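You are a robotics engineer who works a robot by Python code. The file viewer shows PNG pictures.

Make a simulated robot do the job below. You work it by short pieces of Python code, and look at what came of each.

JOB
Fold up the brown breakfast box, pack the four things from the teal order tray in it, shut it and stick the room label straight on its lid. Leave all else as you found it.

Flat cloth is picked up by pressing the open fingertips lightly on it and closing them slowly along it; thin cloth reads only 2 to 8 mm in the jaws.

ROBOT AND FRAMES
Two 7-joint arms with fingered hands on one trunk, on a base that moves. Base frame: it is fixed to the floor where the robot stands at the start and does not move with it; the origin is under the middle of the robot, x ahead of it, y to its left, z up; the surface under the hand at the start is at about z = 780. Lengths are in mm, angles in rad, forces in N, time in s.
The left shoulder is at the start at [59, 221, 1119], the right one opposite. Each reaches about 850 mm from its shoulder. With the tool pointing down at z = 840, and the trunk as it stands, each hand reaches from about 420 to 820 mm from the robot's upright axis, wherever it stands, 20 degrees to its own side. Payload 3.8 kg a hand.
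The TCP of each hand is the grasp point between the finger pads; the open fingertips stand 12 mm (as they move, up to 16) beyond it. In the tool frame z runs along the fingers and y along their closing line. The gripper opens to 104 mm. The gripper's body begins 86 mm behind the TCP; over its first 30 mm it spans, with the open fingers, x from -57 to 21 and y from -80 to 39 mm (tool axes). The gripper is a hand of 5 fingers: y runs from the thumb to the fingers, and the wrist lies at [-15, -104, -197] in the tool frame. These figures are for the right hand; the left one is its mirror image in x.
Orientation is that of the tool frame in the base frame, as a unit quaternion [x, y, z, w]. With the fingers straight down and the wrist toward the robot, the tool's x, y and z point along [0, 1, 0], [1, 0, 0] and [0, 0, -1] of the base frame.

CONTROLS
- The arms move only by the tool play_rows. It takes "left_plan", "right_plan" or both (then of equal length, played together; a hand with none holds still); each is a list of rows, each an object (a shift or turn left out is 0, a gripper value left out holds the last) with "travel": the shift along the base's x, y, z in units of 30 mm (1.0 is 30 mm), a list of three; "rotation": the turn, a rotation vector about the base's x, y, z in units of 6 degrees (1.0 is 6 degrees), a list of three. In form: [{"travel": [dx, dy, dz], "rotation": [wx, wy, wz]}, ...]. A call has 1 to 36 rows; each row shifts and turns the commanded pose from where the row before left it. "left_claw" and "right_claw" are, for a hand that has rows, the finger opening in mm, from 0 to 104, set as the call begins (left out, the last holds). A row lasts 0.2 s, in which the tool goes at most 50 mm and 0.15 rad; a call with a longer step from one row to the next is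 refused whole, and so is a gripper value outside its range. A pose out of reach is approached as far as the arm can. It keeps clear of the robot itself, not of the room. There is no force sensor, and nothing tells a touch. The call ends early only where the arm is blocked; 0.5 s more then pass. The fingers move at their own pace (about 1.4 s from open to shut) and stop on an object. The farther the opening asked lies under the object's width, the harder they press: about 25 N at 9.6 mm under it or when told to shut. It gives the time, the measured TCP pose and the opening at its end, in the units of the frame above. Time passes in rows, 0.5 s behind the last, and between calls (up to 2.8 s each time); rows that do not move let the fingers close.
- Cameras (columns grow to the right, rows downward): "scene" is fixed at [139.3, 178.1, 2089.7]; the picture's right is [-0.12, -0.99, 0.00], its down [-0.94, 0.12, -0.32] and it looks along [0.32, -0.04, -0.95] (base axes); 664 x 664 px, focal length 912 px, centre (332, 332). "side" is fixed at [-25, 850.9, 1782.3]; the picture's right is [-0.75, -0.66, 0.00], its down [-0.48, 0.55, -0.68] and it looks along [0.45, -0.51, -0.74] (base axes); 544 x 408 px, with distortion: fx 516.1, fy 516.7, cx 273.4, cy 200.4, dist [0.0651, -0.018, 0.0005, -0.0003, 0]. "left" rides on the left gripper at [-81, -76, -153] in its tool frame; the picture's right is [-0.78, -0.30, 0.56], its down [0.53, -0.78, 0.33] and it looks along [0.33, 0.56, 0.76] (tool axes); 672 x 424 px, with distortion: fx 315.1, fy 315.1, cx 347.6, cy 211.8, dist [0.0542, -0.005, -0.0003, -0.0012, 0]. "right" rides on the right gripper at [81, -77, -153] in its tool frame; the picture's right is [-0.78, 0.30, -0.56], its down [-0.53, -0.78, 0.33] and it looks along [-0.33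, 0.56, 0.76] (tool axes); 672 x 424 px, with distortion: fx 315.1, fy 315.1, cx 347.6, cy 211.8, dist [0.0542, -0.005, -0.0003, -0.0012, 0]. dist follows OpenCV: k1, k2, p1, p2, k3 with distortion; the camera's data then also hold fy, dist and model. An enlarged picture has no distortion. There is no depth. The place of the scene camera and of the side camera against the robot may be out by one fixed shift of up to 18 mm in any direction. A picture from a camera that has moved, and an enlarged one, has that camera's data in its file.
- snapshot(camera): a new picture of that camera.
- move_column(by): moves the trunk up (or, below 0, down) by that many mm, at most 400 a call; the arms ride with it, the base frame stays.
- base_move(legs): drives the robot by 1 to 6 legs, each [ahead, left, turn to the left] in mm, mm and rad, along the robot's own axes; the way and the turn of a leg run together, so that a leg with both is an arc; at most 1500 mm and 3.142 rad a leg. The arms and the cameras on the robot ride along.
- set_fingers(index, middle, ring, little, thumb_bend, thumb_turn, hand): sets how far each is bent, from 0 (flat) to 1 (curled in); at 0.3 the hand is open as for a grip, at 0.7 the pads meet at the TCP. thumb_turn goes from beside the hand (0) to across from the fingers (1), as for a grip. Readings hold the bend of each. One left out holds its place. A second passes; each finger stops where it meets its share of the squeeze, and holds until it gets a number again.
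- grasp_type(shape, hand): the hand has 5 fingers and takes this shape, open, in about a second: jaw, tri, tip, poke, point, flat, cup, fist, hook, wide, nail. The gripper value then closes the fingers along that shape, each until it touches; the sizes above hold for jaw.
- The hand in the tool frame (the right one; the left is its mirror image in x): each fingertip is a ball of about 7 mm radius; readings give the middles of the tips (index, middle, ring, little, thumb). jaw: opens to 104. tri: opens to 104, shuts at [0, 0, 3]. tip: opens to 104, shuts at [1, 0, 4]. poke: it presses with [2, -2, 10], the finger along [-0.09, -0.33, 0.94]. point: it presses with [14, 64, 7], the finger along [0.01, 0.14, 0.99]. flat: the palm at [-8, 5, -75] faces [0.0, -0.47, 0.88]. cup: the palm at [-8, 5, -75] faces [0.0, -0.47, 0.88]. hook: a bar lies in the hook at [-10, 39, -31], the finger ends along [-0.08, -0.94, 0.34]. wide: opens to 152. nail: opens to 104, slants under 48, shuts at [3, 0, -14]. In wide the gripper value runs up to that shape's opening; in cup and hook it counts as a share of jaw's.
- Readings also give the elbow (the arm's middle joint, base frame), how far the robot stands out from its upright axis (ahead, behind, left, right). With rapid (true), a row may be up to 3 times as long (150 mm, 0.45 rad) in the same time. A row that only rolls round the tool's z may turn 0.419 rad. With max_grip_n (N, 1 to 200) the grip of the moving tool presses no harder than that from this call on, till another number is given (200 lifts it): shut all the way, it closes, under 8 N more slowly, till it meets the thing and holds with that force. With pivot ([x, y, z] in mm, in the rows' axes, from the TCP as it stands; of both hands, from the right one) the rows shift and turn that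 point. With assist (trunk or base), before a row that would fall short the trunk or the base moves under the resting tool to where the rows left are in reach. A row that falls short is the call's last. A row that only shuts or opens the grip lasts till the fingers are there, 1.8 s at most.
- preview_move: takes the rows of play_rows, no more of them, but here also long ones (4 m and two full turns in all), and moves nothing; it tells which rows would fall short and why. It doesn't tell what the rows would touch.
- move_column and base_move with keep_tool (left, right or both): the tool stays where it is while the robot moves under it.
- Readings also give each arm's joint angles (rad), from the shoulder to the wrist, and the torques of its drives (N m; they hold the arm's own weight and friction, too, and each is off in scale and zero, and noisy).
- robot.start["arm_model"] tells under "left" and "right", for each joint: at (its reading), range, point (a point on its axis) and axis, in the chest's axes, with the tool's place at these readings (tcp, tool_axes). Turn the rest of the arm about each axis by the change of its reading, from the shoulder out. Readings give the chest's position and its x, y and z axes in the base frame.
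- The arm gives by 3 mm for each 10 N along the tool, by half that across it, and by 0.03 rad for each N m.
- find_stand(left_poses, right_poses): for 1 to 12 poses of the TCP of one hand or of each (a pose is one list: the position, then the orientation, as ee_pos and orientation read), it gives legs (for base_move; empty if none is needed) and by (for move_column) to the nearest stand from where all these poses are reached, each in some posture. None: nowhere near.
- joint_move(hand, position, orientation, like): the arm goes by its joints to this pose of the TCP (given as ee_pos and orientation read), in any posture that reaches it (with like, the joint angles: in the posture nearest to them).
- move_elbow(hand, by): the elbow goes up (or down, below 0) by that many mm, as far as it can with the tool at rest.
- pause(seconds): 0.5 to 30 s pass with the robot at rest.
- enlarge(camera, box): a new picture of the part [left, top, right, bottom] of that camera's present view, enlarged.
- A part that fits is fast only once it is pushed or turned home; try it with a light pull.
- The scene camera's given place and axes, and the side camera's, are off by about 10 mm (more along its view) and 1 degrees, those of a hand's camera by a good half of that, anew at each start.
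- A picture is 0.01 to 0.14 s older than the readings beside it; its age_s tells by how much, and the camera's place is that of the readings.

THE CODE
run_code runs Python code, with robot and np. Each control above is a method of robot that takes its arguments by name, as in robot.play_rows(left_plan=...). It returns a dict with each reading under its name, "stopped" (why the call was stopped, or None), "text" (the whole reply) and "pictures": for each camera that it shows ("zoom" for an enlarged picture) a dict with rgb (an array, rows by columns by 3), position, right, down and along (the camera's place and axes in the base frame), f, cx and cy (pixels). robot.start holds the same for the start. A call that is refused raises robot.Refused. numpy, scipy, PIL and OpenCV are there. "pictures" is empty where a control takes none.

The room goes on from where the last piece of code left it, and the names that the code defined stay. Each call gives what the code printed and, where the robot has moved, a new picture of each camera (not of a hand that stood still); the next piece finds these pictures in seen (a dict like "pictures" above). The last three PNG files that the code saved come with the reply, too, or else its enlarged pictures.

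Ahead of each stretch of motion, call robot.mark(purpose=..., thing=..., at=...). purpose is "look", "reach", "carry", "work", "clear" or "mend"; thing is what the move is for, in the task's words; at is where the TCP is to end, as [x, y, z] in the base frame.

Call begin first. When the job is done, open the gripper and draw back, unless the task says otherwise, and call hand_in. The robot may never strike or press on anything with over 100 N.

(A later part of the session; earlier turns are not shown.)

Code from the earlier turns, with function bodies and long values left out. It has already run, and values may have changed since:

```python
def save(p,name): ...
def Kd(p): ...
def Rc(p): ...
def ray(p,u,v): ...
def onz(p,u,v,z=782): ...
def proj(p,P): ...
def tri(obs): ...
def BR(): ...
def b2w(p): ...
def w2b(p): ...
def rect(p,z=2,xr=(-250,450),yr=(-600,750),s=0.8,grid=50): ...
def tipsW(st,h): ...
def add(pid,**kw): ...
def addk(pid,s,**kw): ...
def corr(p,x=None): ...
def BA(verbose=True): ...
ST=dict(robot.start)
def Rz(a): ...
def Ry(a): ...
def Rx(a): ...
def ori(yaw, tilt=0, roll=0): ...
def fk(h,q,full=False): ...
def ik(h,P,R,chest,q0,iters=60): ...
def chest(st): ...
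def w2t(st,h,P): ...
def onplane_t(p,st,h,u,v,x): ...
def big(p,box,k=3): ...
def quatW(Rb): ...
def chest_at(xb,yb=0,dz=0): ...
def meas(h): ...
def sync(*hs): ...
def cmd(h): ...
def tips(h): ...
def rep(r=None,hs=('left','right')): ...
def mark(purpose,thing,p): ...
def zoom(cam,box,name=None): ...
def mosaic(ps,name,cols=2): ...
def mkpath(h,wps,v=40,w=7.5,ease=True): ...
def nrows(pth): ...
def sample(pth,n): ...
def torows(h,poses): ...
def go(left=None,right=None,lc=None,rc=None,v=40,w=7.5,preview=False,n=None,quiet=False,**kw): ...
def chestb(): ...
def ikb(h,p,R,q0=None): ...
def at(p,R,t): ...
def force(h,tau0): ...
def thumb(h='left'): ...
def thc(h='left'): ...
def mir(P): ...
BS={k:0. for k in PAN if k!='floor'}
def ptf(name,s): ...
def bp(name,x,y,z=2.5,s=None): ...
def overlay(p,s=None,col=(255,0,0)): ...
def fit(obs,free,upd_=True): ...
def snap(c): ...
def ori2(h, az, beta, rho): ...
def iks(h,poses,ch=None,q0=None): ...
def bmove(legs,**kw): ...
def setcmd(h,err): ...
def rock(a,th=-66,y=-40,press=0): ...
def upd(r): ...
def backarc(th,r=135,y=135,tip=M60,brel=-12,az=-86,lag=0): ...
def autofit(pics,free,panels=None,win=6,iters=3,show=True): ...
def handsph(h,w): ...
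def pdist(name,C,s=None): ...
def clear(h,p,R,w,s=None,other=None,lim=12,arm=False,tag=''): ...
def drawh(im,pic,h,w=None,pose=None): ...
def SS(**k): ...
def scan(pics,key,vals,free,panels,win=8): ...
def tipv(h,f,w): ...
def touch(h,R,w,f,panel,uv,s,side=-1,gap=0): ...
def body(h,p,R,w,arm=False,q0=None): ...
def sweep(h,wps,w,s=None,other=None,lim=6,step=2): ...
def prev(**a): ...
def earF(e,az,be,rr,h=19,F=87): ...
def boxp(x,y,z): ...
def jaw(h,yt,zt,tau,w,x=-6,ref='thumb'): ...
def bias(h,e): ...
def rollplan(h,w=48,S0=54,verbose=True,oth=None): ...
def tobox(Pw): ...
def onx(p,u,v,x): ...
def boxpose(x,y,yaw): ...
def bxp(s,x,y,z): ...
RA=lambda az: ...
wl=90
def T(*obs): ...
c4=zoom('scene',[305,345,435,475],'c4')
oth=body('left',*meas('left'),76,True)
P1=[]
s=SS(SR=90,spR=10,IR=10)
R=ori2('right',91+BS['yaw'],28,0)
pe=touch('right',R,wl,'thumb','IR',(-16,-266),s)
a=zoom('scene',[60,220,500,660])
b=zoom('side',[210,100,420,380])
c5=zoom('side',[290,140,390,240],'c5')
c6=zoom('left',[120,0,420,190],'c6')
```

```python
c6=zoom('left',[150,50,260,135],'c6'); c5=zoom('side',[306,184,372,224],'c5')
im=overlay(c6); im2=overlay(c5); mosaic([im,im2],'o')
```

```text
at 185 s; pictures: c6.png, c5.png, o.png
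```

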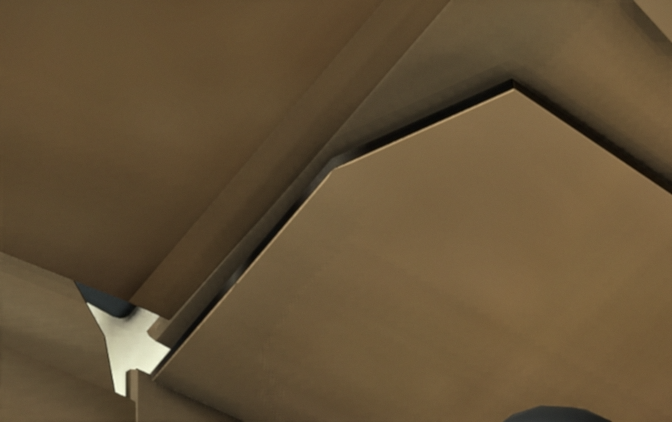

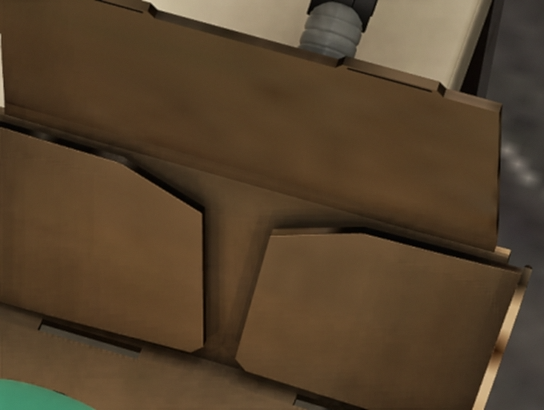

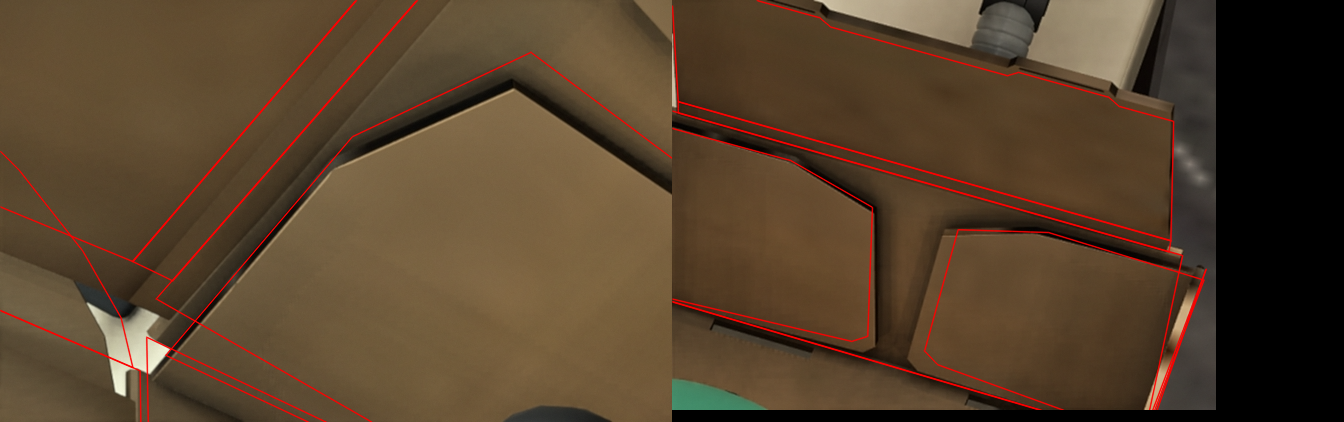

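```python
w2=48
L=[(P1[4][0]+[4,0,0],P1[4][1],28),(P1[3][0]+[8,-8,0],ori2('right',88+BS['yaw'],26,0),30),jaw('right',262,152,62,70,x=-2,ref='middle')]
iks('right',[l[:2] for l in L]); clear('right',*L[-1],70,SS(SR=45,spR=3,IR=3),arm=True,lim=30)
N,C,r_=body('right',*L[-1],70,True); print([(n,np.round(c).tolist()) for n,c in zip(N,C) if n in('wrist','cam','flange')], C[[i for i,n in enumerate(N) if n=='arm']][:4])
```

```text
[-165.3 -159.   188.6] [0.3, 0.37, 0.21, 1.76, 2.15, -1.52, -1.19] 0.0 0.0 elbow [-480.  -331.6   76.2] wrist [-169.4 -382.2  173.4]
[-172.4 -212.4  160.6] [0.3, 0.48, 0.24, 1.61, 2.24, -1.65, -1.27] 0.0 0.0 elbow [-483.2 -361.3   89.9] wrist [-168.7 -436.   153.2]
[-157.6 -285.8  116.7] [0.43, 0.64, 0.14, 1.23, 2.31, -1.84, -1.46] 0.0 0.0 elbow [-455.5 -396.3  122.8] wrist [-146.2 -509.3  117. ]
 right [-157.6 -285.8  116.7] ['IR:indextip 28']
[('flange', [-145.0, -440.0, 128.0]), ('flange', [-146.0, -469.0, 124.0]), ('wrist', [-146.0, -509.0, 117.0]), ('cam', [-248.0, -471.0, 119.0])] [[-177.2 -498.   117.7]
 [-208.1 -486.8  118.3]
 [-239.1 -475.5  118.9]
 [-270.  -464.3  119.5]]
at 185 s; pictures: none, as the robot has not moved
```

```python
L[-1]=jaw('right',256,154,60,w2,x=-2,ref='middle')
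if prev(right=L):
    mark('reach','right inner flap of the breakfast box',L[-1][0])
    r=go(right=L,rc=w2,v=32)
    a=zoom('scene',[200,220,560,580]); b=zoom('side',[270,100,420,280]); rr=snap('right')
    BS.update(spR=2,IR=2,eFR=88,eBR=88); scan([a,b],'SR',[44,50,56,62],['SR','IR'],['IR'])
    mosaic([overlay(a),overlay(b)],'o')
```

```text
every row is in reach
8 rows
right tcp [-158.8 -275.7  129.1] err [-1.3 -0.2  0. ] rot [ 0.1 -0.2  0.1] w 47.2 q [0.4, 0.72, 0.07, 1.32, 2.38, -1.75, -1.47]
{'SR': 58.0, 'IR': -6.5} n [13, 13] med 0.45
at 188 s; pictures: scene, right, side, o.png
```

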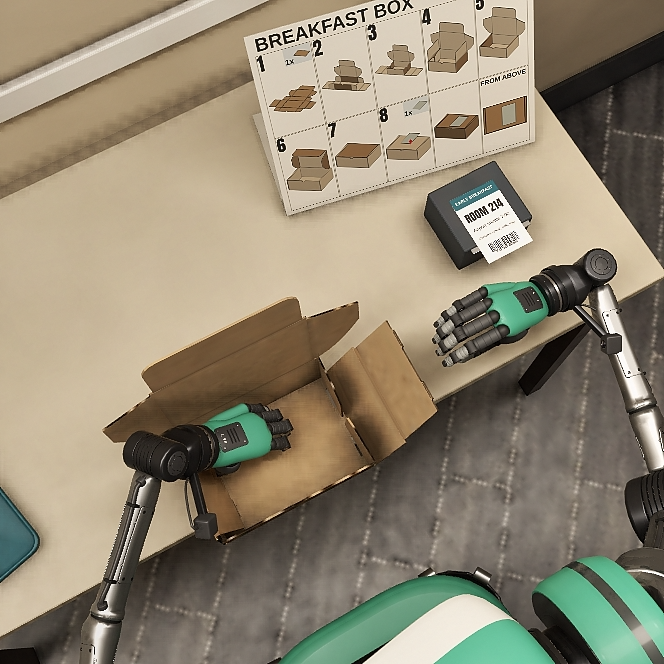

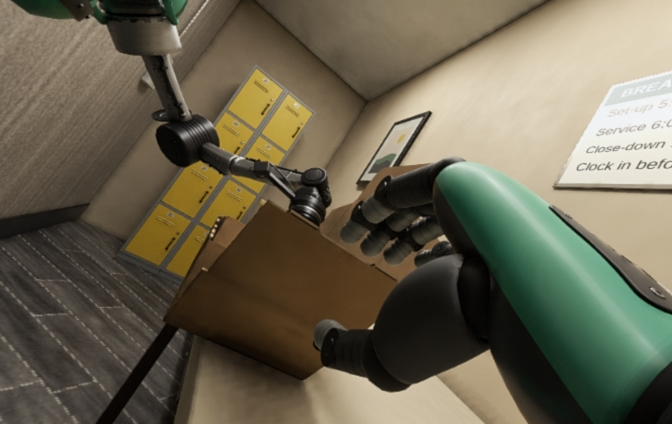

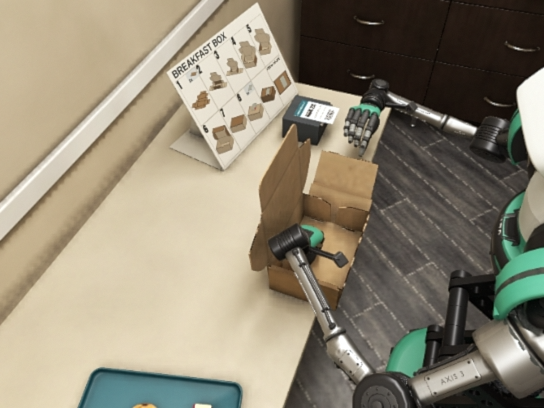

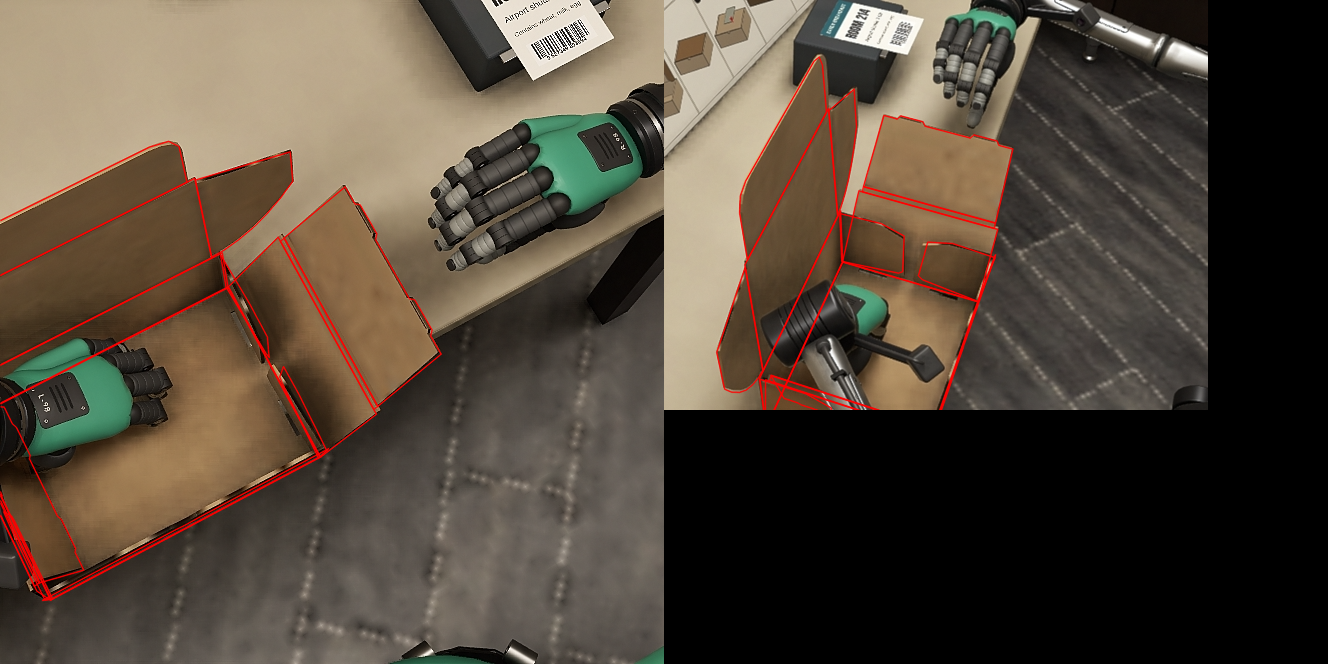

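```python
BS.update(SR=56,spR=0,IR=0)
pL,RL=meas('left'); N,C,r_=body('left',pL,RL,76)
for ph in (70,80,90,100,110,120,130,140):
    s=SS(SR=90,spR=ph/2,IR=ph/2); d=pdist('IR',C,s)-r_; print(ph,round(d.min(),1),N[d.argmin()])
oth=body('left',pL,RL,76,True)
P2=rollplan('right',w=48,S0=55,oth=oth); iks('right',[(p,R) for p,R,s in P2[::3]])
```

```text
70 25.3 palm
80 14.9 palm
90 7.9 middle2
100 2.7 middle2
110 -0.4 ring2
120 2.7 middle2
130 13.3 middle1
140 25.4 middle1
S55 phi4.0 thumb[-244.1   66.2] right [-151.8 -231.6   94.9] ['IR:middle1 0']
S72 phi6.0 thumb[-198.5   90.5] right [-151.  -185.9  119.2] ['IR:middletip -0']
S90 phi12.0 thumb[-147.7   97.5] right [-150.2 -134.1  125.7] ['IR:middletip 0']
S90 phi40.0 thumb[-127.7   88.6] right [-149.8 -111.3  115.1] ['SR:thumbtip 2', 'spR:thumbtip 2', 'IR:middletip 0']
S90 phi66.0 thumb[-123.3   76. ] right [-149.7 -102.6   99.1] ['eFR:thumbtip 1', 'SR:thumbtip -3', 'spR:thumb0 3', 'IR:middletip -0']
S90 phi93.0 thumb[-127.5   71. ] right [-149.7 -100.7   86.3] ['eFR:thumbtip 2', 'SR:thumbtip 1', 'IR:middletip -0']
S90 phi113.0 thumb[-127.5   66. ] right [-149.6  -98.1   75.2] ['eFR:thumbtip 2', 'SR:thumbtip 1', 'IR:middletip -0', 'HAND ring1-middle2 30']
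S90 phi130.0 thumb[-127.5   56. ] right [-149.6  -97.    60.3] ['eFR:thumbtip 2', 'SR:thumb1 1', 'spR:thumb1 2', 'IR:middletip -1', 'HAND ring1-middle2 18']
S90 phi140.0 thumb[-128.   44.] right [-149.6  -97.4   47.2] ['eFR:thumb1 1', 'SR:thumb1 1', 'spR:thumb1 3', 'IR:middletip -1', 'HAND ring1-middle2 11']
S90 phi144.0 thumb[-128.   36.] right [-149.6  -97.4   39.2] ['eFR:thumb1 1', 'SR:thumb1 1', 'spR:thumb2 3', 'IR:middletip -1', 'HAND ring1-middle2 9']
[-151.8 -231.6   94.9] [0.4, 0.56, 0.09, 1.33, 2.23, -1.74, -1.48] 0.0 0.0 elbow [-460.5 -377.7  107.1] wrist [-140.4 -454.8  103. ]
[-149.8 -111.3  115.1] [0.38, 0.48, -0.06, 1.67, 2.02, -1.46, -1.3] 0.0 0.0 elbow [-461.  -352.1   91.6] wrist [-138.3 -331.3  154.2]
[-149.6  -98.1   75.2] [0.8, 0.84, -0.67, 1.86, 1.69, -1.25, -0.91] 0.0 0.0 elbow [-403.4 -424.8  184.7] wrist [-136.9 -241.5  246.4]
[-149.6  -97.4   39.2] [0.98, 0.86, -0.95, 1.84, 1.58, -1.2, -0.8] 0.0 0.0 elbow [-380.7 -424.7  209. ] wrist [-136.3 -205.5  234.7]
at 188 s; pictures: none, as the robot has not moved
```

```python
pl,Rl=cmd('left'); pm,_=meas('left'); ey=Rz(BS['yaw'])@np.array([0,1.,0])
mark('work','right inner flap of the breakfast box',P2[2][0])
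r=go(left=[(pl+[0,0,4.5]+3*ey,None,7,1.5),(pl+[0,0,4.5]+9*ey,None,7,2),(pl+[0,0,0]+9*ey,None,7,2),(None,None,7,5)],lc=58,
     right=[(P2[0][0]+[0,-18,2],P2[0][1],14),(P2[0][0],P2[0][1],14),(P2[1][0],P2[1][1],18),(P2[2][0]+[0,-4,0],P2[2][1],18)],w=5)
BS.update(SR=88,spR=6,IR=6)
a=zoom('scene',[60,220,500,660]); b=zoom('side',[210,100,420,380])
autofit([a,b],['x','y','yaw','F','B','lid'],['F','tuck','wR','wL'],8)
print(tobox(b2w(tips('left'))),tobox(b2w(tips('right'))))
pL,RL=meas('left'); N,C,r_=body('left',pL,RL,ST['left_gripper_width'])
print([round(float((pdist('IR',C,SS(SR=90,spR=ph/2,IR=ph/2))-r_).min()),1) for ph in (90,100,110,120,130)])
mosaic([overlay(a),overlay(b)],'o')
```

```text
12 rows
left tcp [-124.    34.4   13.5] err [-1.3 -2.8  8.5] rot [-0.1 -0.4 -0.1] w 49.3 q [0.94, 0.53, -0.88, 1.62, 1.4, -1.32, -0.87]
right tcp [-149.9 -138.3  127.3] err [ 0.3 -0.1  1.6] rot [-0.1  0.3  0.1] w 47.1 q [0.37, 0.59, -0.08, 1.61, 2.23, -1.44, -1.39]
{'x': -132.1, 'y': 0.1, 'yaw': -1.0, 'F': 79.1, 'B': 91.0, 'lid': -7.5} n [53, 47] med 0.55
[[ 0.2  2.2 10.2]
 [17.5 -1.9 10.3]
 [33.3 -3.9 13.3]
 [48.4 -6.1 26.1]
 [ 7.9 58.8 11.3]] [[ -21.3 -119.   151.8]
 [  -3.9 -119.   151.9]
 [  11.2 -121.9  154.1]
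 [  27.1 -130.7  162.1]
 [ -15.9 -153.7   98.7]]
[15.4, 10.8, 8.8, 13.6, 24.0]
at 190 s; pictures: scene, right, left, side, o.png
```

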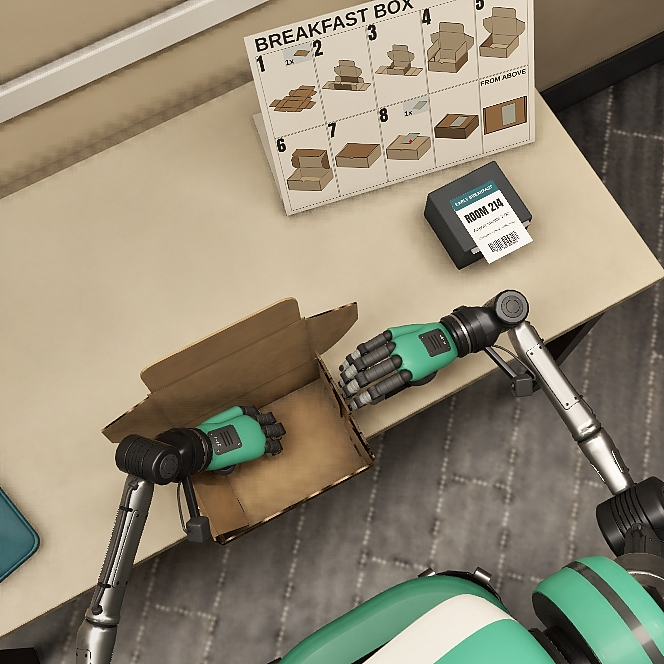

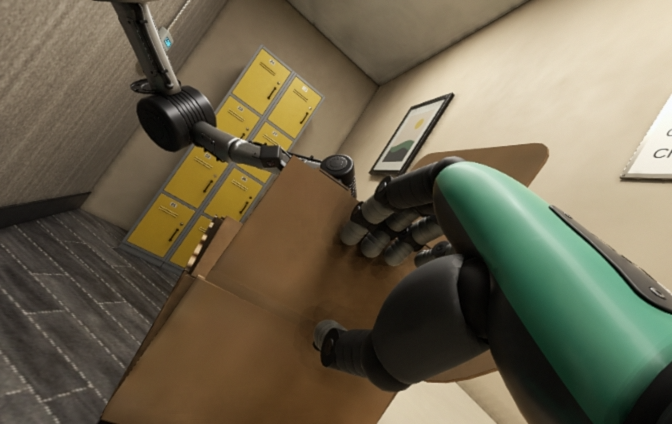

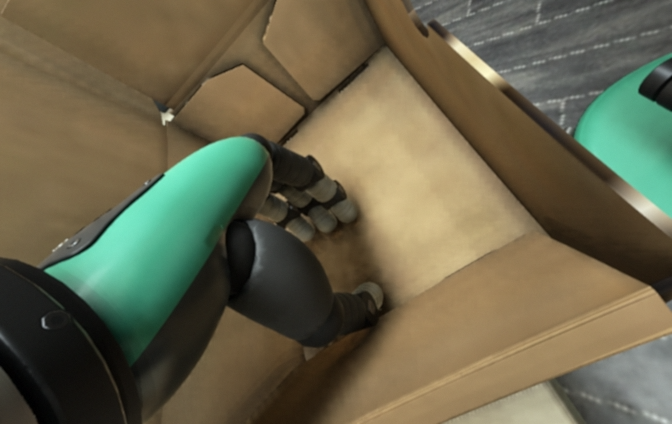

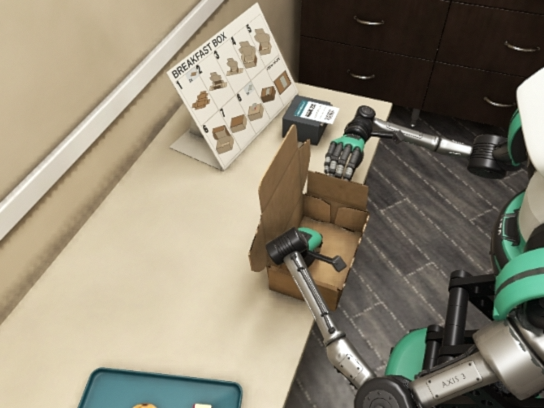

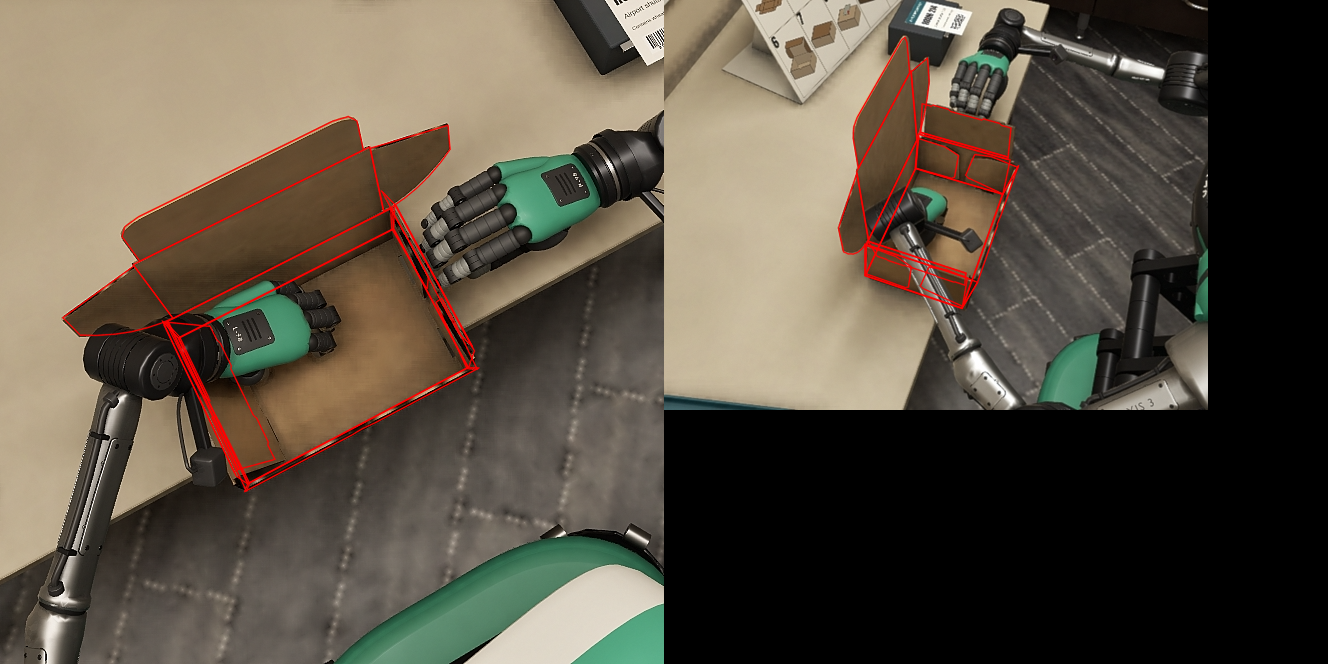

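```python
BS.update(x=-140,y=0.0,yaw=-1.0,F=84.5,B=85.3,lid=-1.7,spL=50,IL=101)
P2=rollplan('right',w=48,S0=55,verbose=False); sh=Rz(BS['yaw'])@np.array([0,-1.0,0])
W=[(p+sh*(3 if i==4 else 1),R,10) for i,(p,R,s) in enumerate(P2)][3:8]
mark('work','right inner flap of the breakfast box',W[-1][0])
r=go(right=W,w=5)
BS.update(SR=90,spR=65,IR=65,eFR=90,eBR=90); print(tobox(b2w(tips('right'))))
c1=zoom('scene',[335,430,395,490],'c1'); c2=zoom('side',[310,180,385,240],'c2'); c6=zoom('left',[120,0,420,190],'c6')
```

```text
14 rows
right tcp [-149.9  -96.    61.5] err [-0.2  1.   1.2] rot [ 0.1  0.  -0.1] w 48.2 q [0.76, 0.71, -0.6, 1.87, 1.45, -1.43, -0.8]
[[ -14.1  -64.8   59.5]
 [   1.7  -65.1   58.8]
 [  18.4  -64.6   63.4]
 [  34.2  -63.1   75.3]
 [  -8.7 -128.2   57.3]]
at 194 s; pictures: scene, right, side, c1.png, c2.png, c6.png
```

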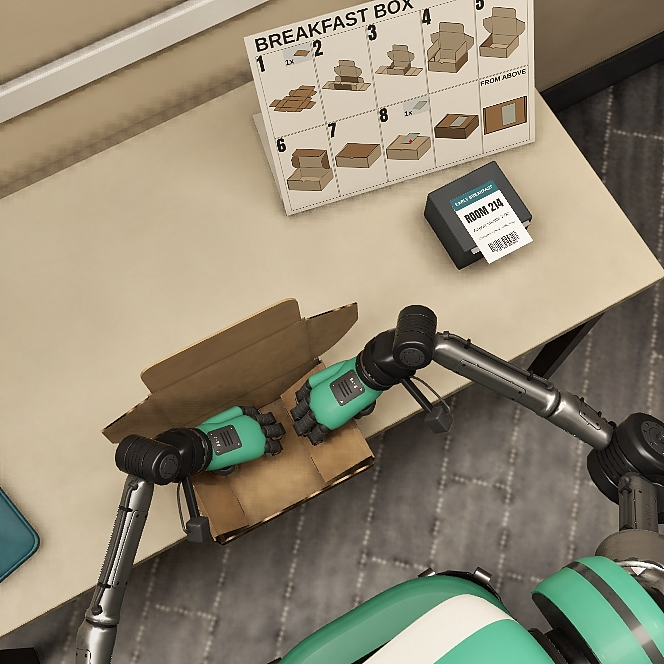

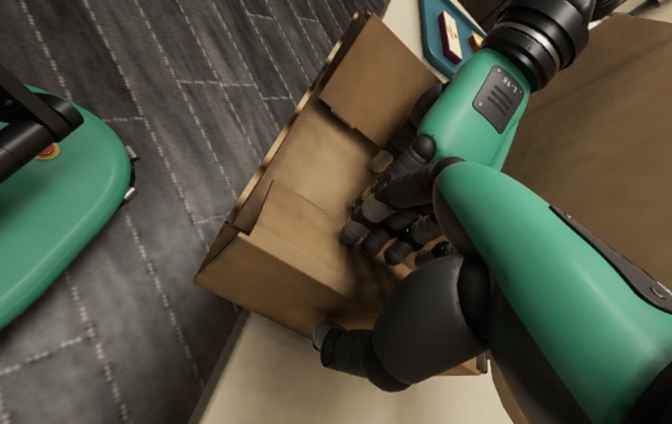

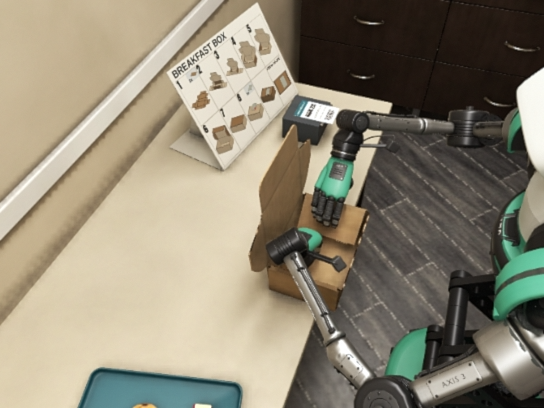

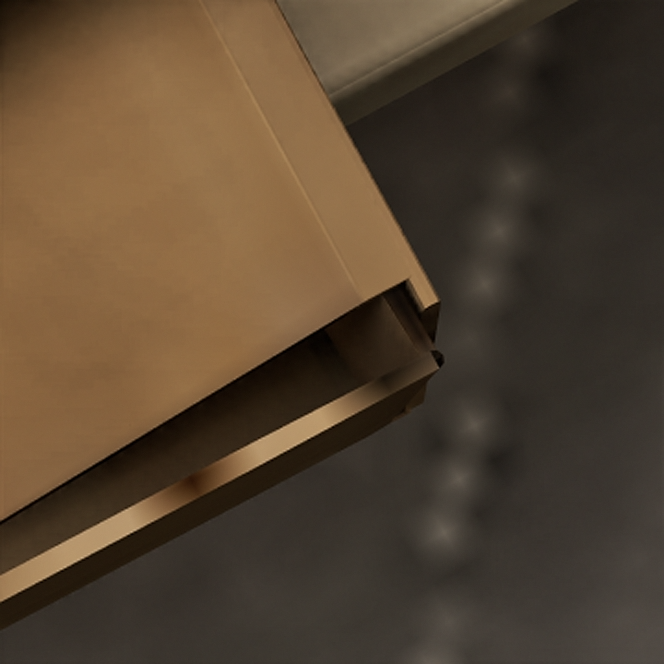

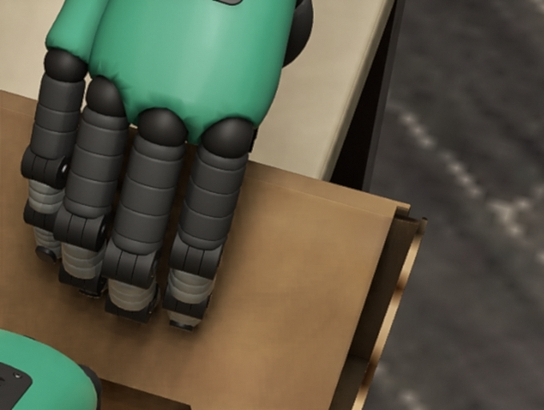

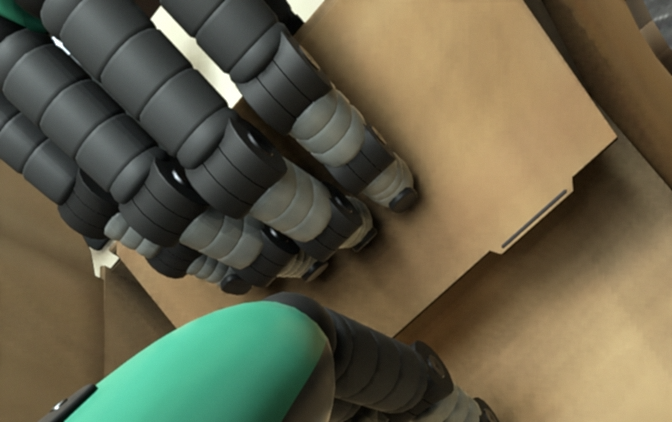

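```python
c3=zoom('right',[180,170,300,300],'c3'); c4=zoom('right',[310,0,430,110],'c4')
for nm,o in (('spine inner',((c1,362,301),(c2,394,216))),('spine outer',((c1,408,279),(c2,398,205))),('wall top',((c1,439,302),(c2,409,207)))):
    r=T(*o); print(nm,r[1], tobox(r[0]))
```

```text
spine inner [0.6, 0.6] [ -73.2 -109.    88.7]
spine outer [0.5, 0.5] [ -73.2 -115.4   87.5]
wall top [0.3, 0.3] [ -76.9 -117.7   85.6]
at 194 s; pictures: c3.png, c4.png
```

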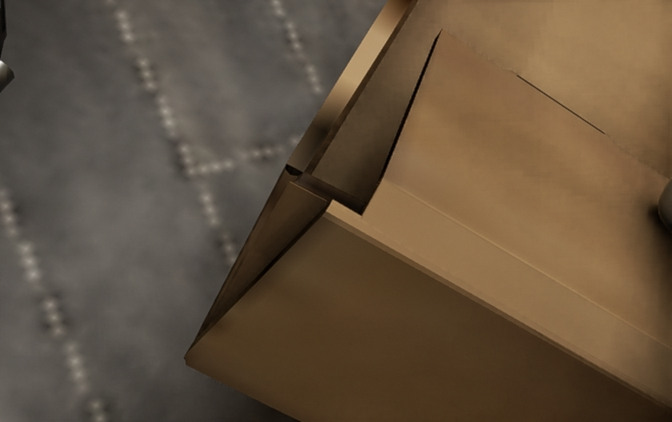

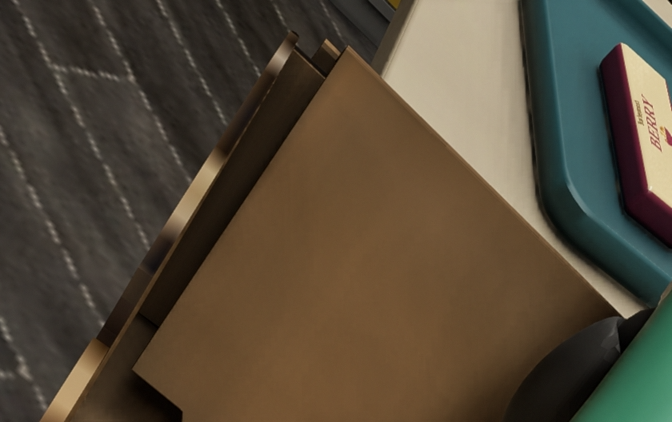

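```python
c3=zoom('left',[325,65,395,125],'c3'); c4=zoom('scene',[300,440,350,495],'c4')
```

```text
at 194 s; pictures: c3.png, c4.png
```

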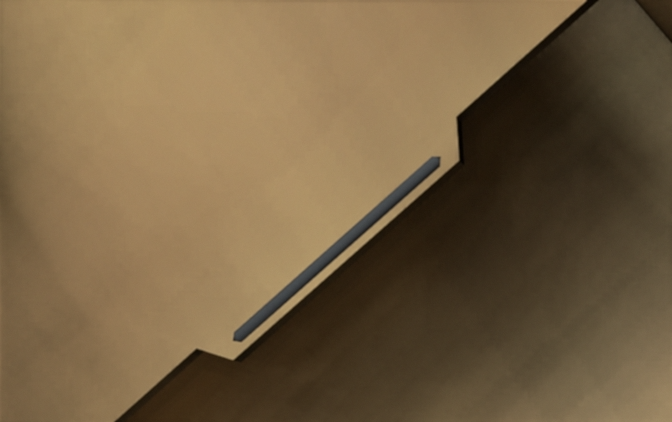

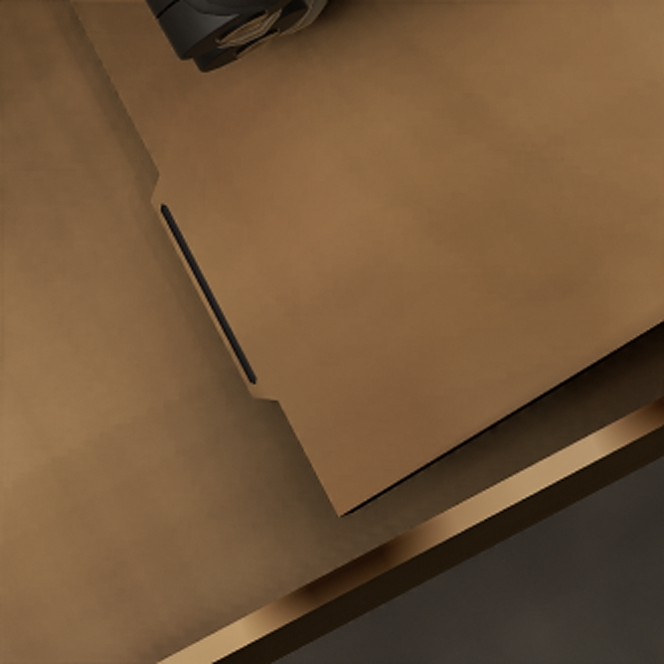

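```python
Rq=ori(90+BS['yaw'],1); p1=boxp(-8,-103,47); p2=boxp(-8,-113,36)
mark('work','right inner flap of the breakfast box',p2)
r=go(right=[(p1,Rq,8)],rc=38,quiet=True); print(ST['right_gripper_width'],tobox(b2w(tips('right')))[[0,1,4]])
r=go(right=[(p2,Rq,5)],rc=14); print(tobox(b2w(tips('right'))))
c1=zoom('scene',[335,430,395,490],'c1'); c2=zoom('side',[310,180,385,240],'c2'); c6=zoom('left',[240,20,420,150],'c6')
```

```text
38.5 [[ -13.3  -77.2   47.5]
 [   4.5  -73.7   47.7]
 [  -7.4 -125.6   46.9]]
4 rows
right tcp [-149.4 -110.    42. ] err [0.6 2.8 6. ] rot [ 0.5 -0.3 -0. ] w 25.3 q [0.73, 0.74, -0.6, 1.85, 1.43, -1.41, -0.84]
[[ -13.2  -90.5   38.8]
 [   2.9  -90.7   40.2]
 [  19.9  -90.1   42.3]
 [  35.1  -92.9   54.7]
 [  -7.6 -124.5   40.7]]
at 196 s; pictures: scene, right, side, c1.png, c2.png, c6.png
```

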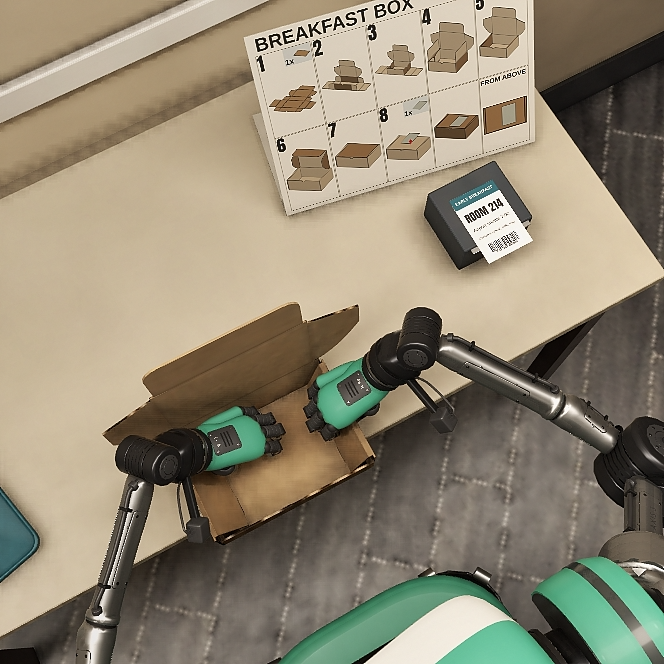

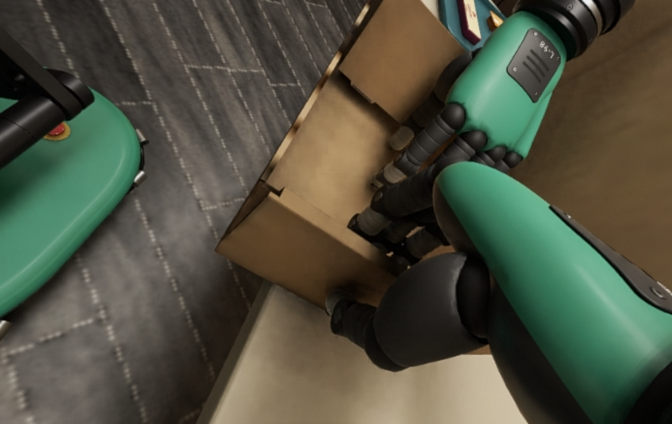

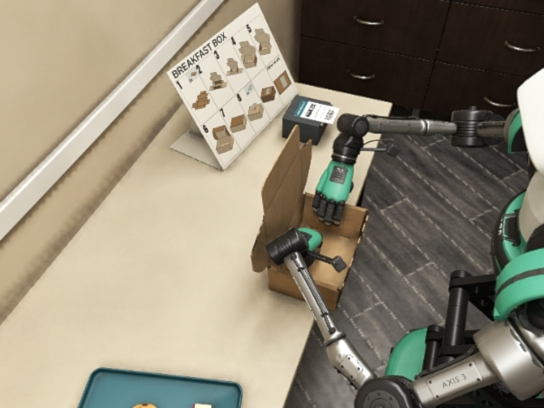

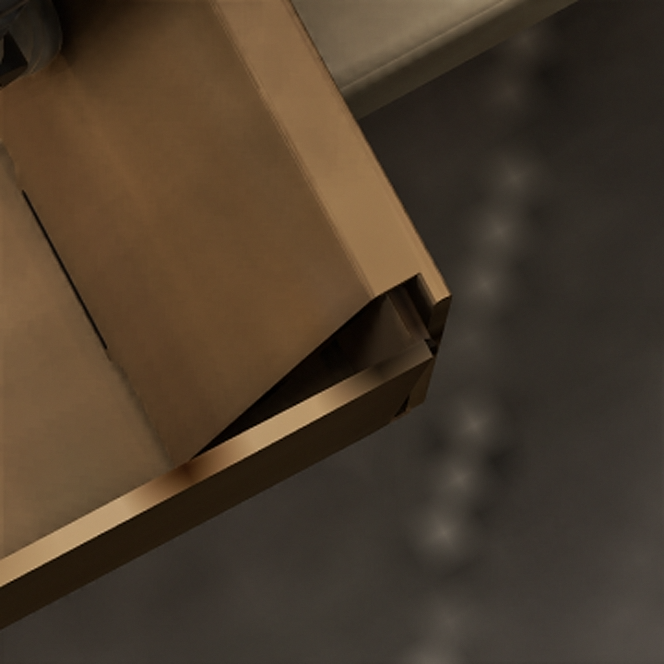

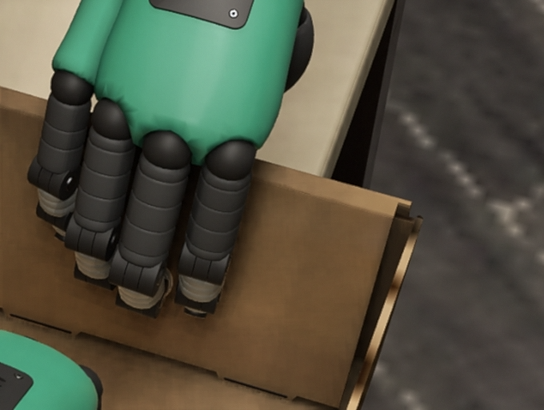

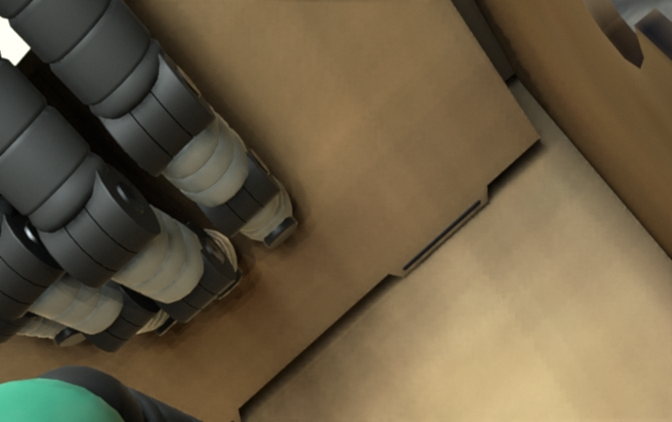

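```python
p2=boxp(-8,-114,44)
mark('work','right inner flap of the breakfast box',p2)
r=go(right=[(boxp(-8,-112,44),None,5),(p2,None,1)],rc=0); print(tobox(b2w(tips('right'))),ST['right_fingertips'])
c1=zoom('scene',[335,430,395,490],'c1'); c2=zoom('side',[310,180,385,240],'c2'); c6=zoom('left',[240,20,420,150],'c6')
```

```text
5 rows
right tcp [-149.7 -110.7   42.3] err [ 0.3  3.1 -1.7] rot [ 0.1  0.  -0.1] w 20.0 q [0.74, 0.74, -0.6, 1.86, 1.44, -1.42, -0.84]
[[ -14.2  -94.7   39.2]
 [   2.7  -92.3   40.2]
 [  19.7  -92.8   44. ]
 [  34.7  -96.9   54.8]
 [  -8.1 -123.8   41.8]] [[6.5, 16.1, 3.4], [-10.4, 18.5, 2.4], [-27.4, 18.1, -1.4], [-42.4, 14.3, -12.3], [0.3, -13.0, 0.3]]
at 198 s; pictures: scene, right, side, c1.png, c2.png, c6.png
```

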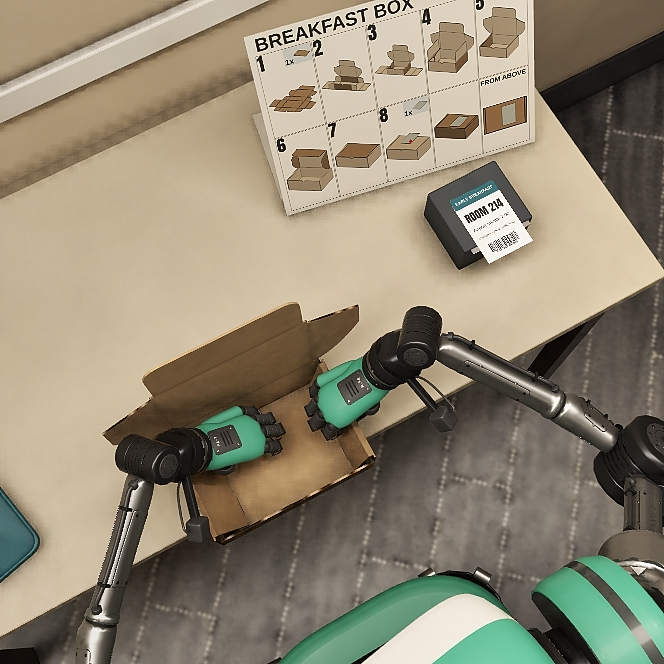

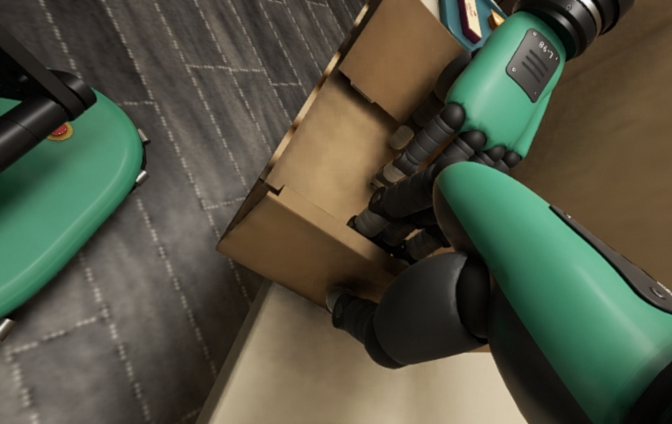

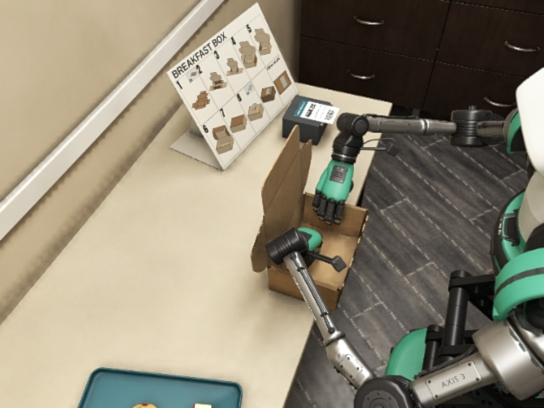

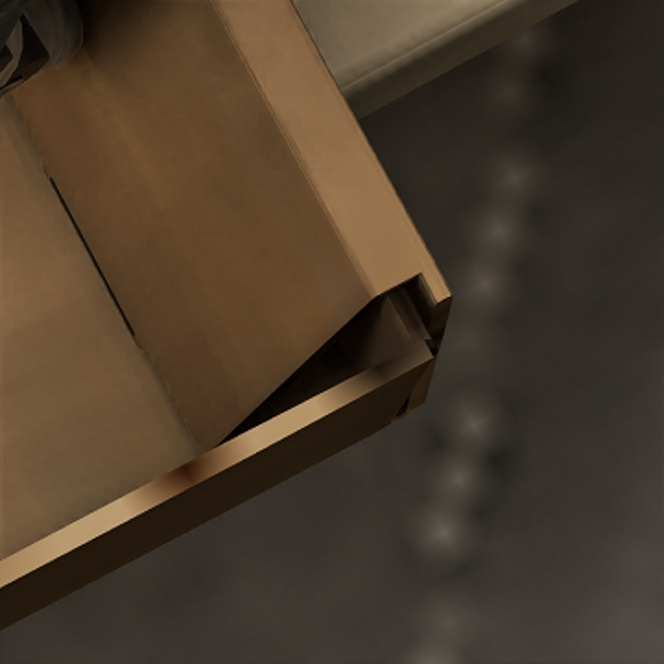

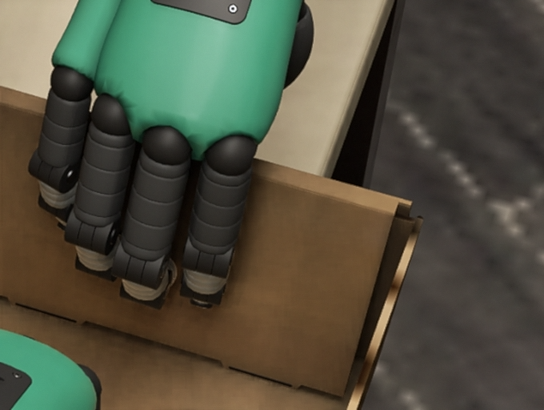

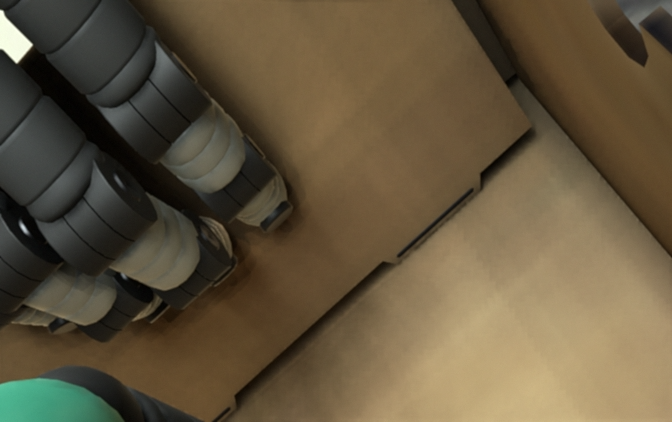

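```python
Rq2=ori(90+BS['yaw'],13); p2=boxp(-8,-112,43.5)
mark('work','right inner flap of the breakfast box',p2)
r=go(right=[(boxp(-8,-110.5,43.5),ori(90+BS['yaw'],4),5,1),(p2,Rq2,1,4)]); print(tobox(b2w(tips('right'))),ST['right_fingertips'])
c1=zoom('scene',[335,430,395,490],'c1'); c2=zoom('side',[310,180,385,240],'c2'); c6=zoom('left',[240,20,420,150],'c6')
```

```text
6 rows
right tcp [-150.  -110.2   42.1] err [-0.1  1.6 -1.4] rot [-0.5  0.2  0.5] w 11.1 q [0.63, 0.76, -0.51, 1.82, 1.61, -1.33, -1.0]
[[ -13.4  -99.7   41.6]
 [   2.2  -97.7   42.1]
 [  19.7  -98.5   45.5]
 [  34.8  -99.4   56.4]
 [  -9.  -117.6   39.5]] [[5.2, 10.4, 2.8], [-10.4, 12.3, 2.7], [-27.9, 12.1, -0.9], [-42.9, 13.5, -11.8], [1.0, -7.6, 1.0]]
at 200 s; pictures: scene, right, side, c1.png, c2.png, c6.png
```

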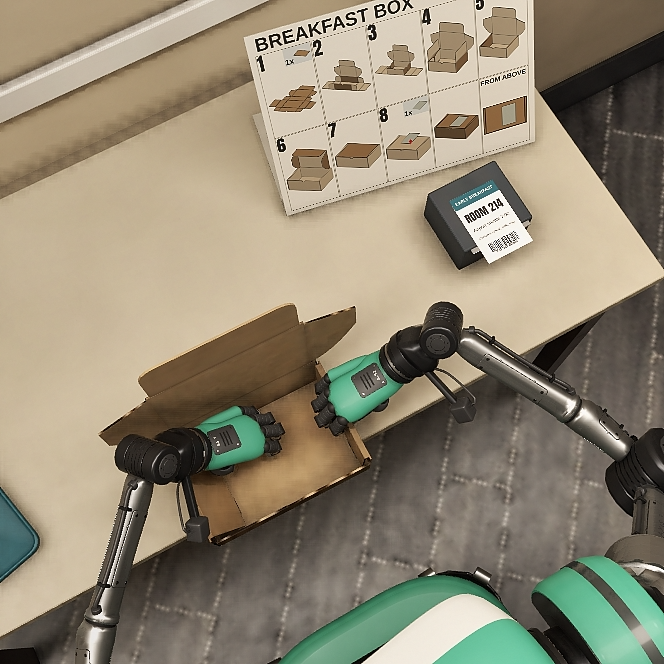

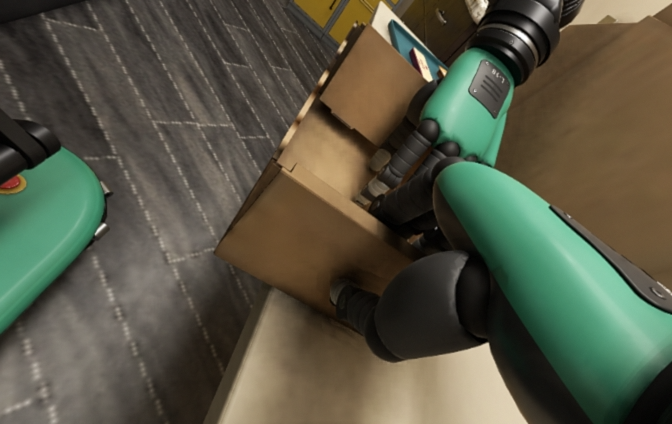

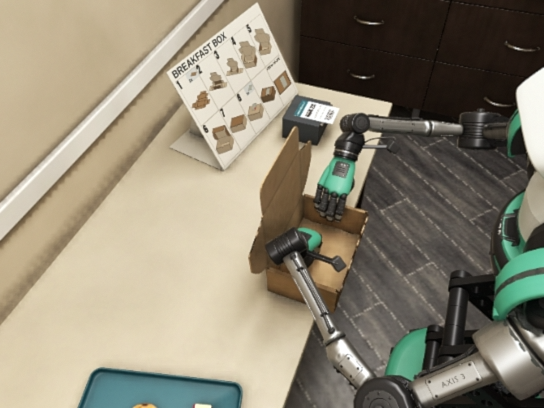

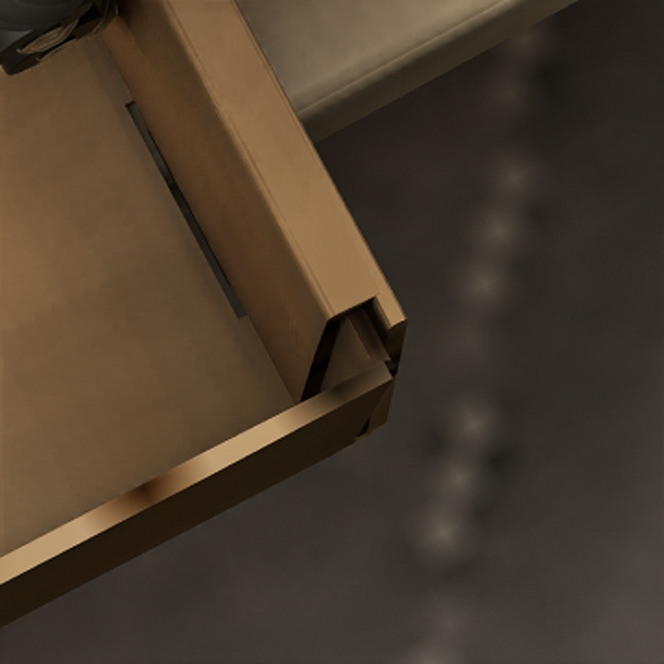

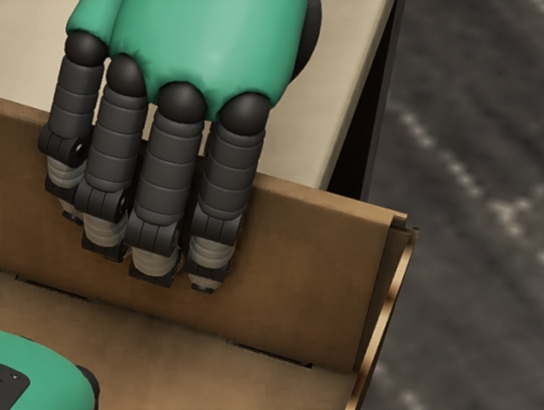

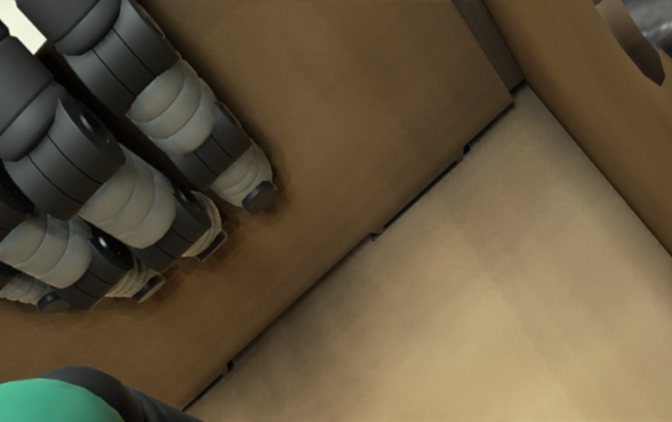

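```python
for nm,o in (('spine inner',((c1,331,318),(c2,390,222))),('spine outer',((c1,374,296),(c2,393,211))),('wall top',((c1,407,320),(c2,407,216)))):
    r=T(*o); print(nm,r[1], tobox(r[0]))
z0=zoom('left',[310,50,390,110])
pm,_=meas('right'); p2=pm+[0,0,-6.5]
mark('work','right inner flap of the breakfast box',p2)
r=go(right=[(p2,ori(90+BS['yaw'],1),1,4)]); print(tobox(b2w(tips('right'))),ST['right_fingertips'])
c1=zoom('scene',[335,430,395,490],'c1'); c2=zoom('side',[310,180,385,240],'c2'); z1=zoom('left',[310,50,390,110]); mosaic([z0,z1],'z')
```

```text
spine inner [0.2, 0.2] [ -73.1 -104.6   90. ]
spine outer [0.1, 0.1] [ -72.8 -110.6   89.1]
wall top [0.4, 0.4] [ -77.2 -113.1   85.9]
10 rows
right tcp [-149.3 -110.3   42.6] err [ 0.7 -0.1  7. ] rot [ 0.5 -0.3 -0. ] w 9.3 q [0.74, 0.74, -0.62, 1.85, 1.44, -1.4, -0.84]
[[ -14.2  -99.6   39.8]
 [   5.   -99.6   41. ]
 [  21.   -99.9   43.3]
 [  33.4  -98.6   55. ]
 [  -6.6 -118.9   41. ]] [[6.9, 10.8, 3.0], [-12.4, 10.8, 1.9], [-28.4, 10.6, -0.3], [-40.8, 12.2, -11.9], [-0.8, -8.5, 1.4]]
at 202 s; pictures: scene, right, side, c1.png, c2.png, z.png
```

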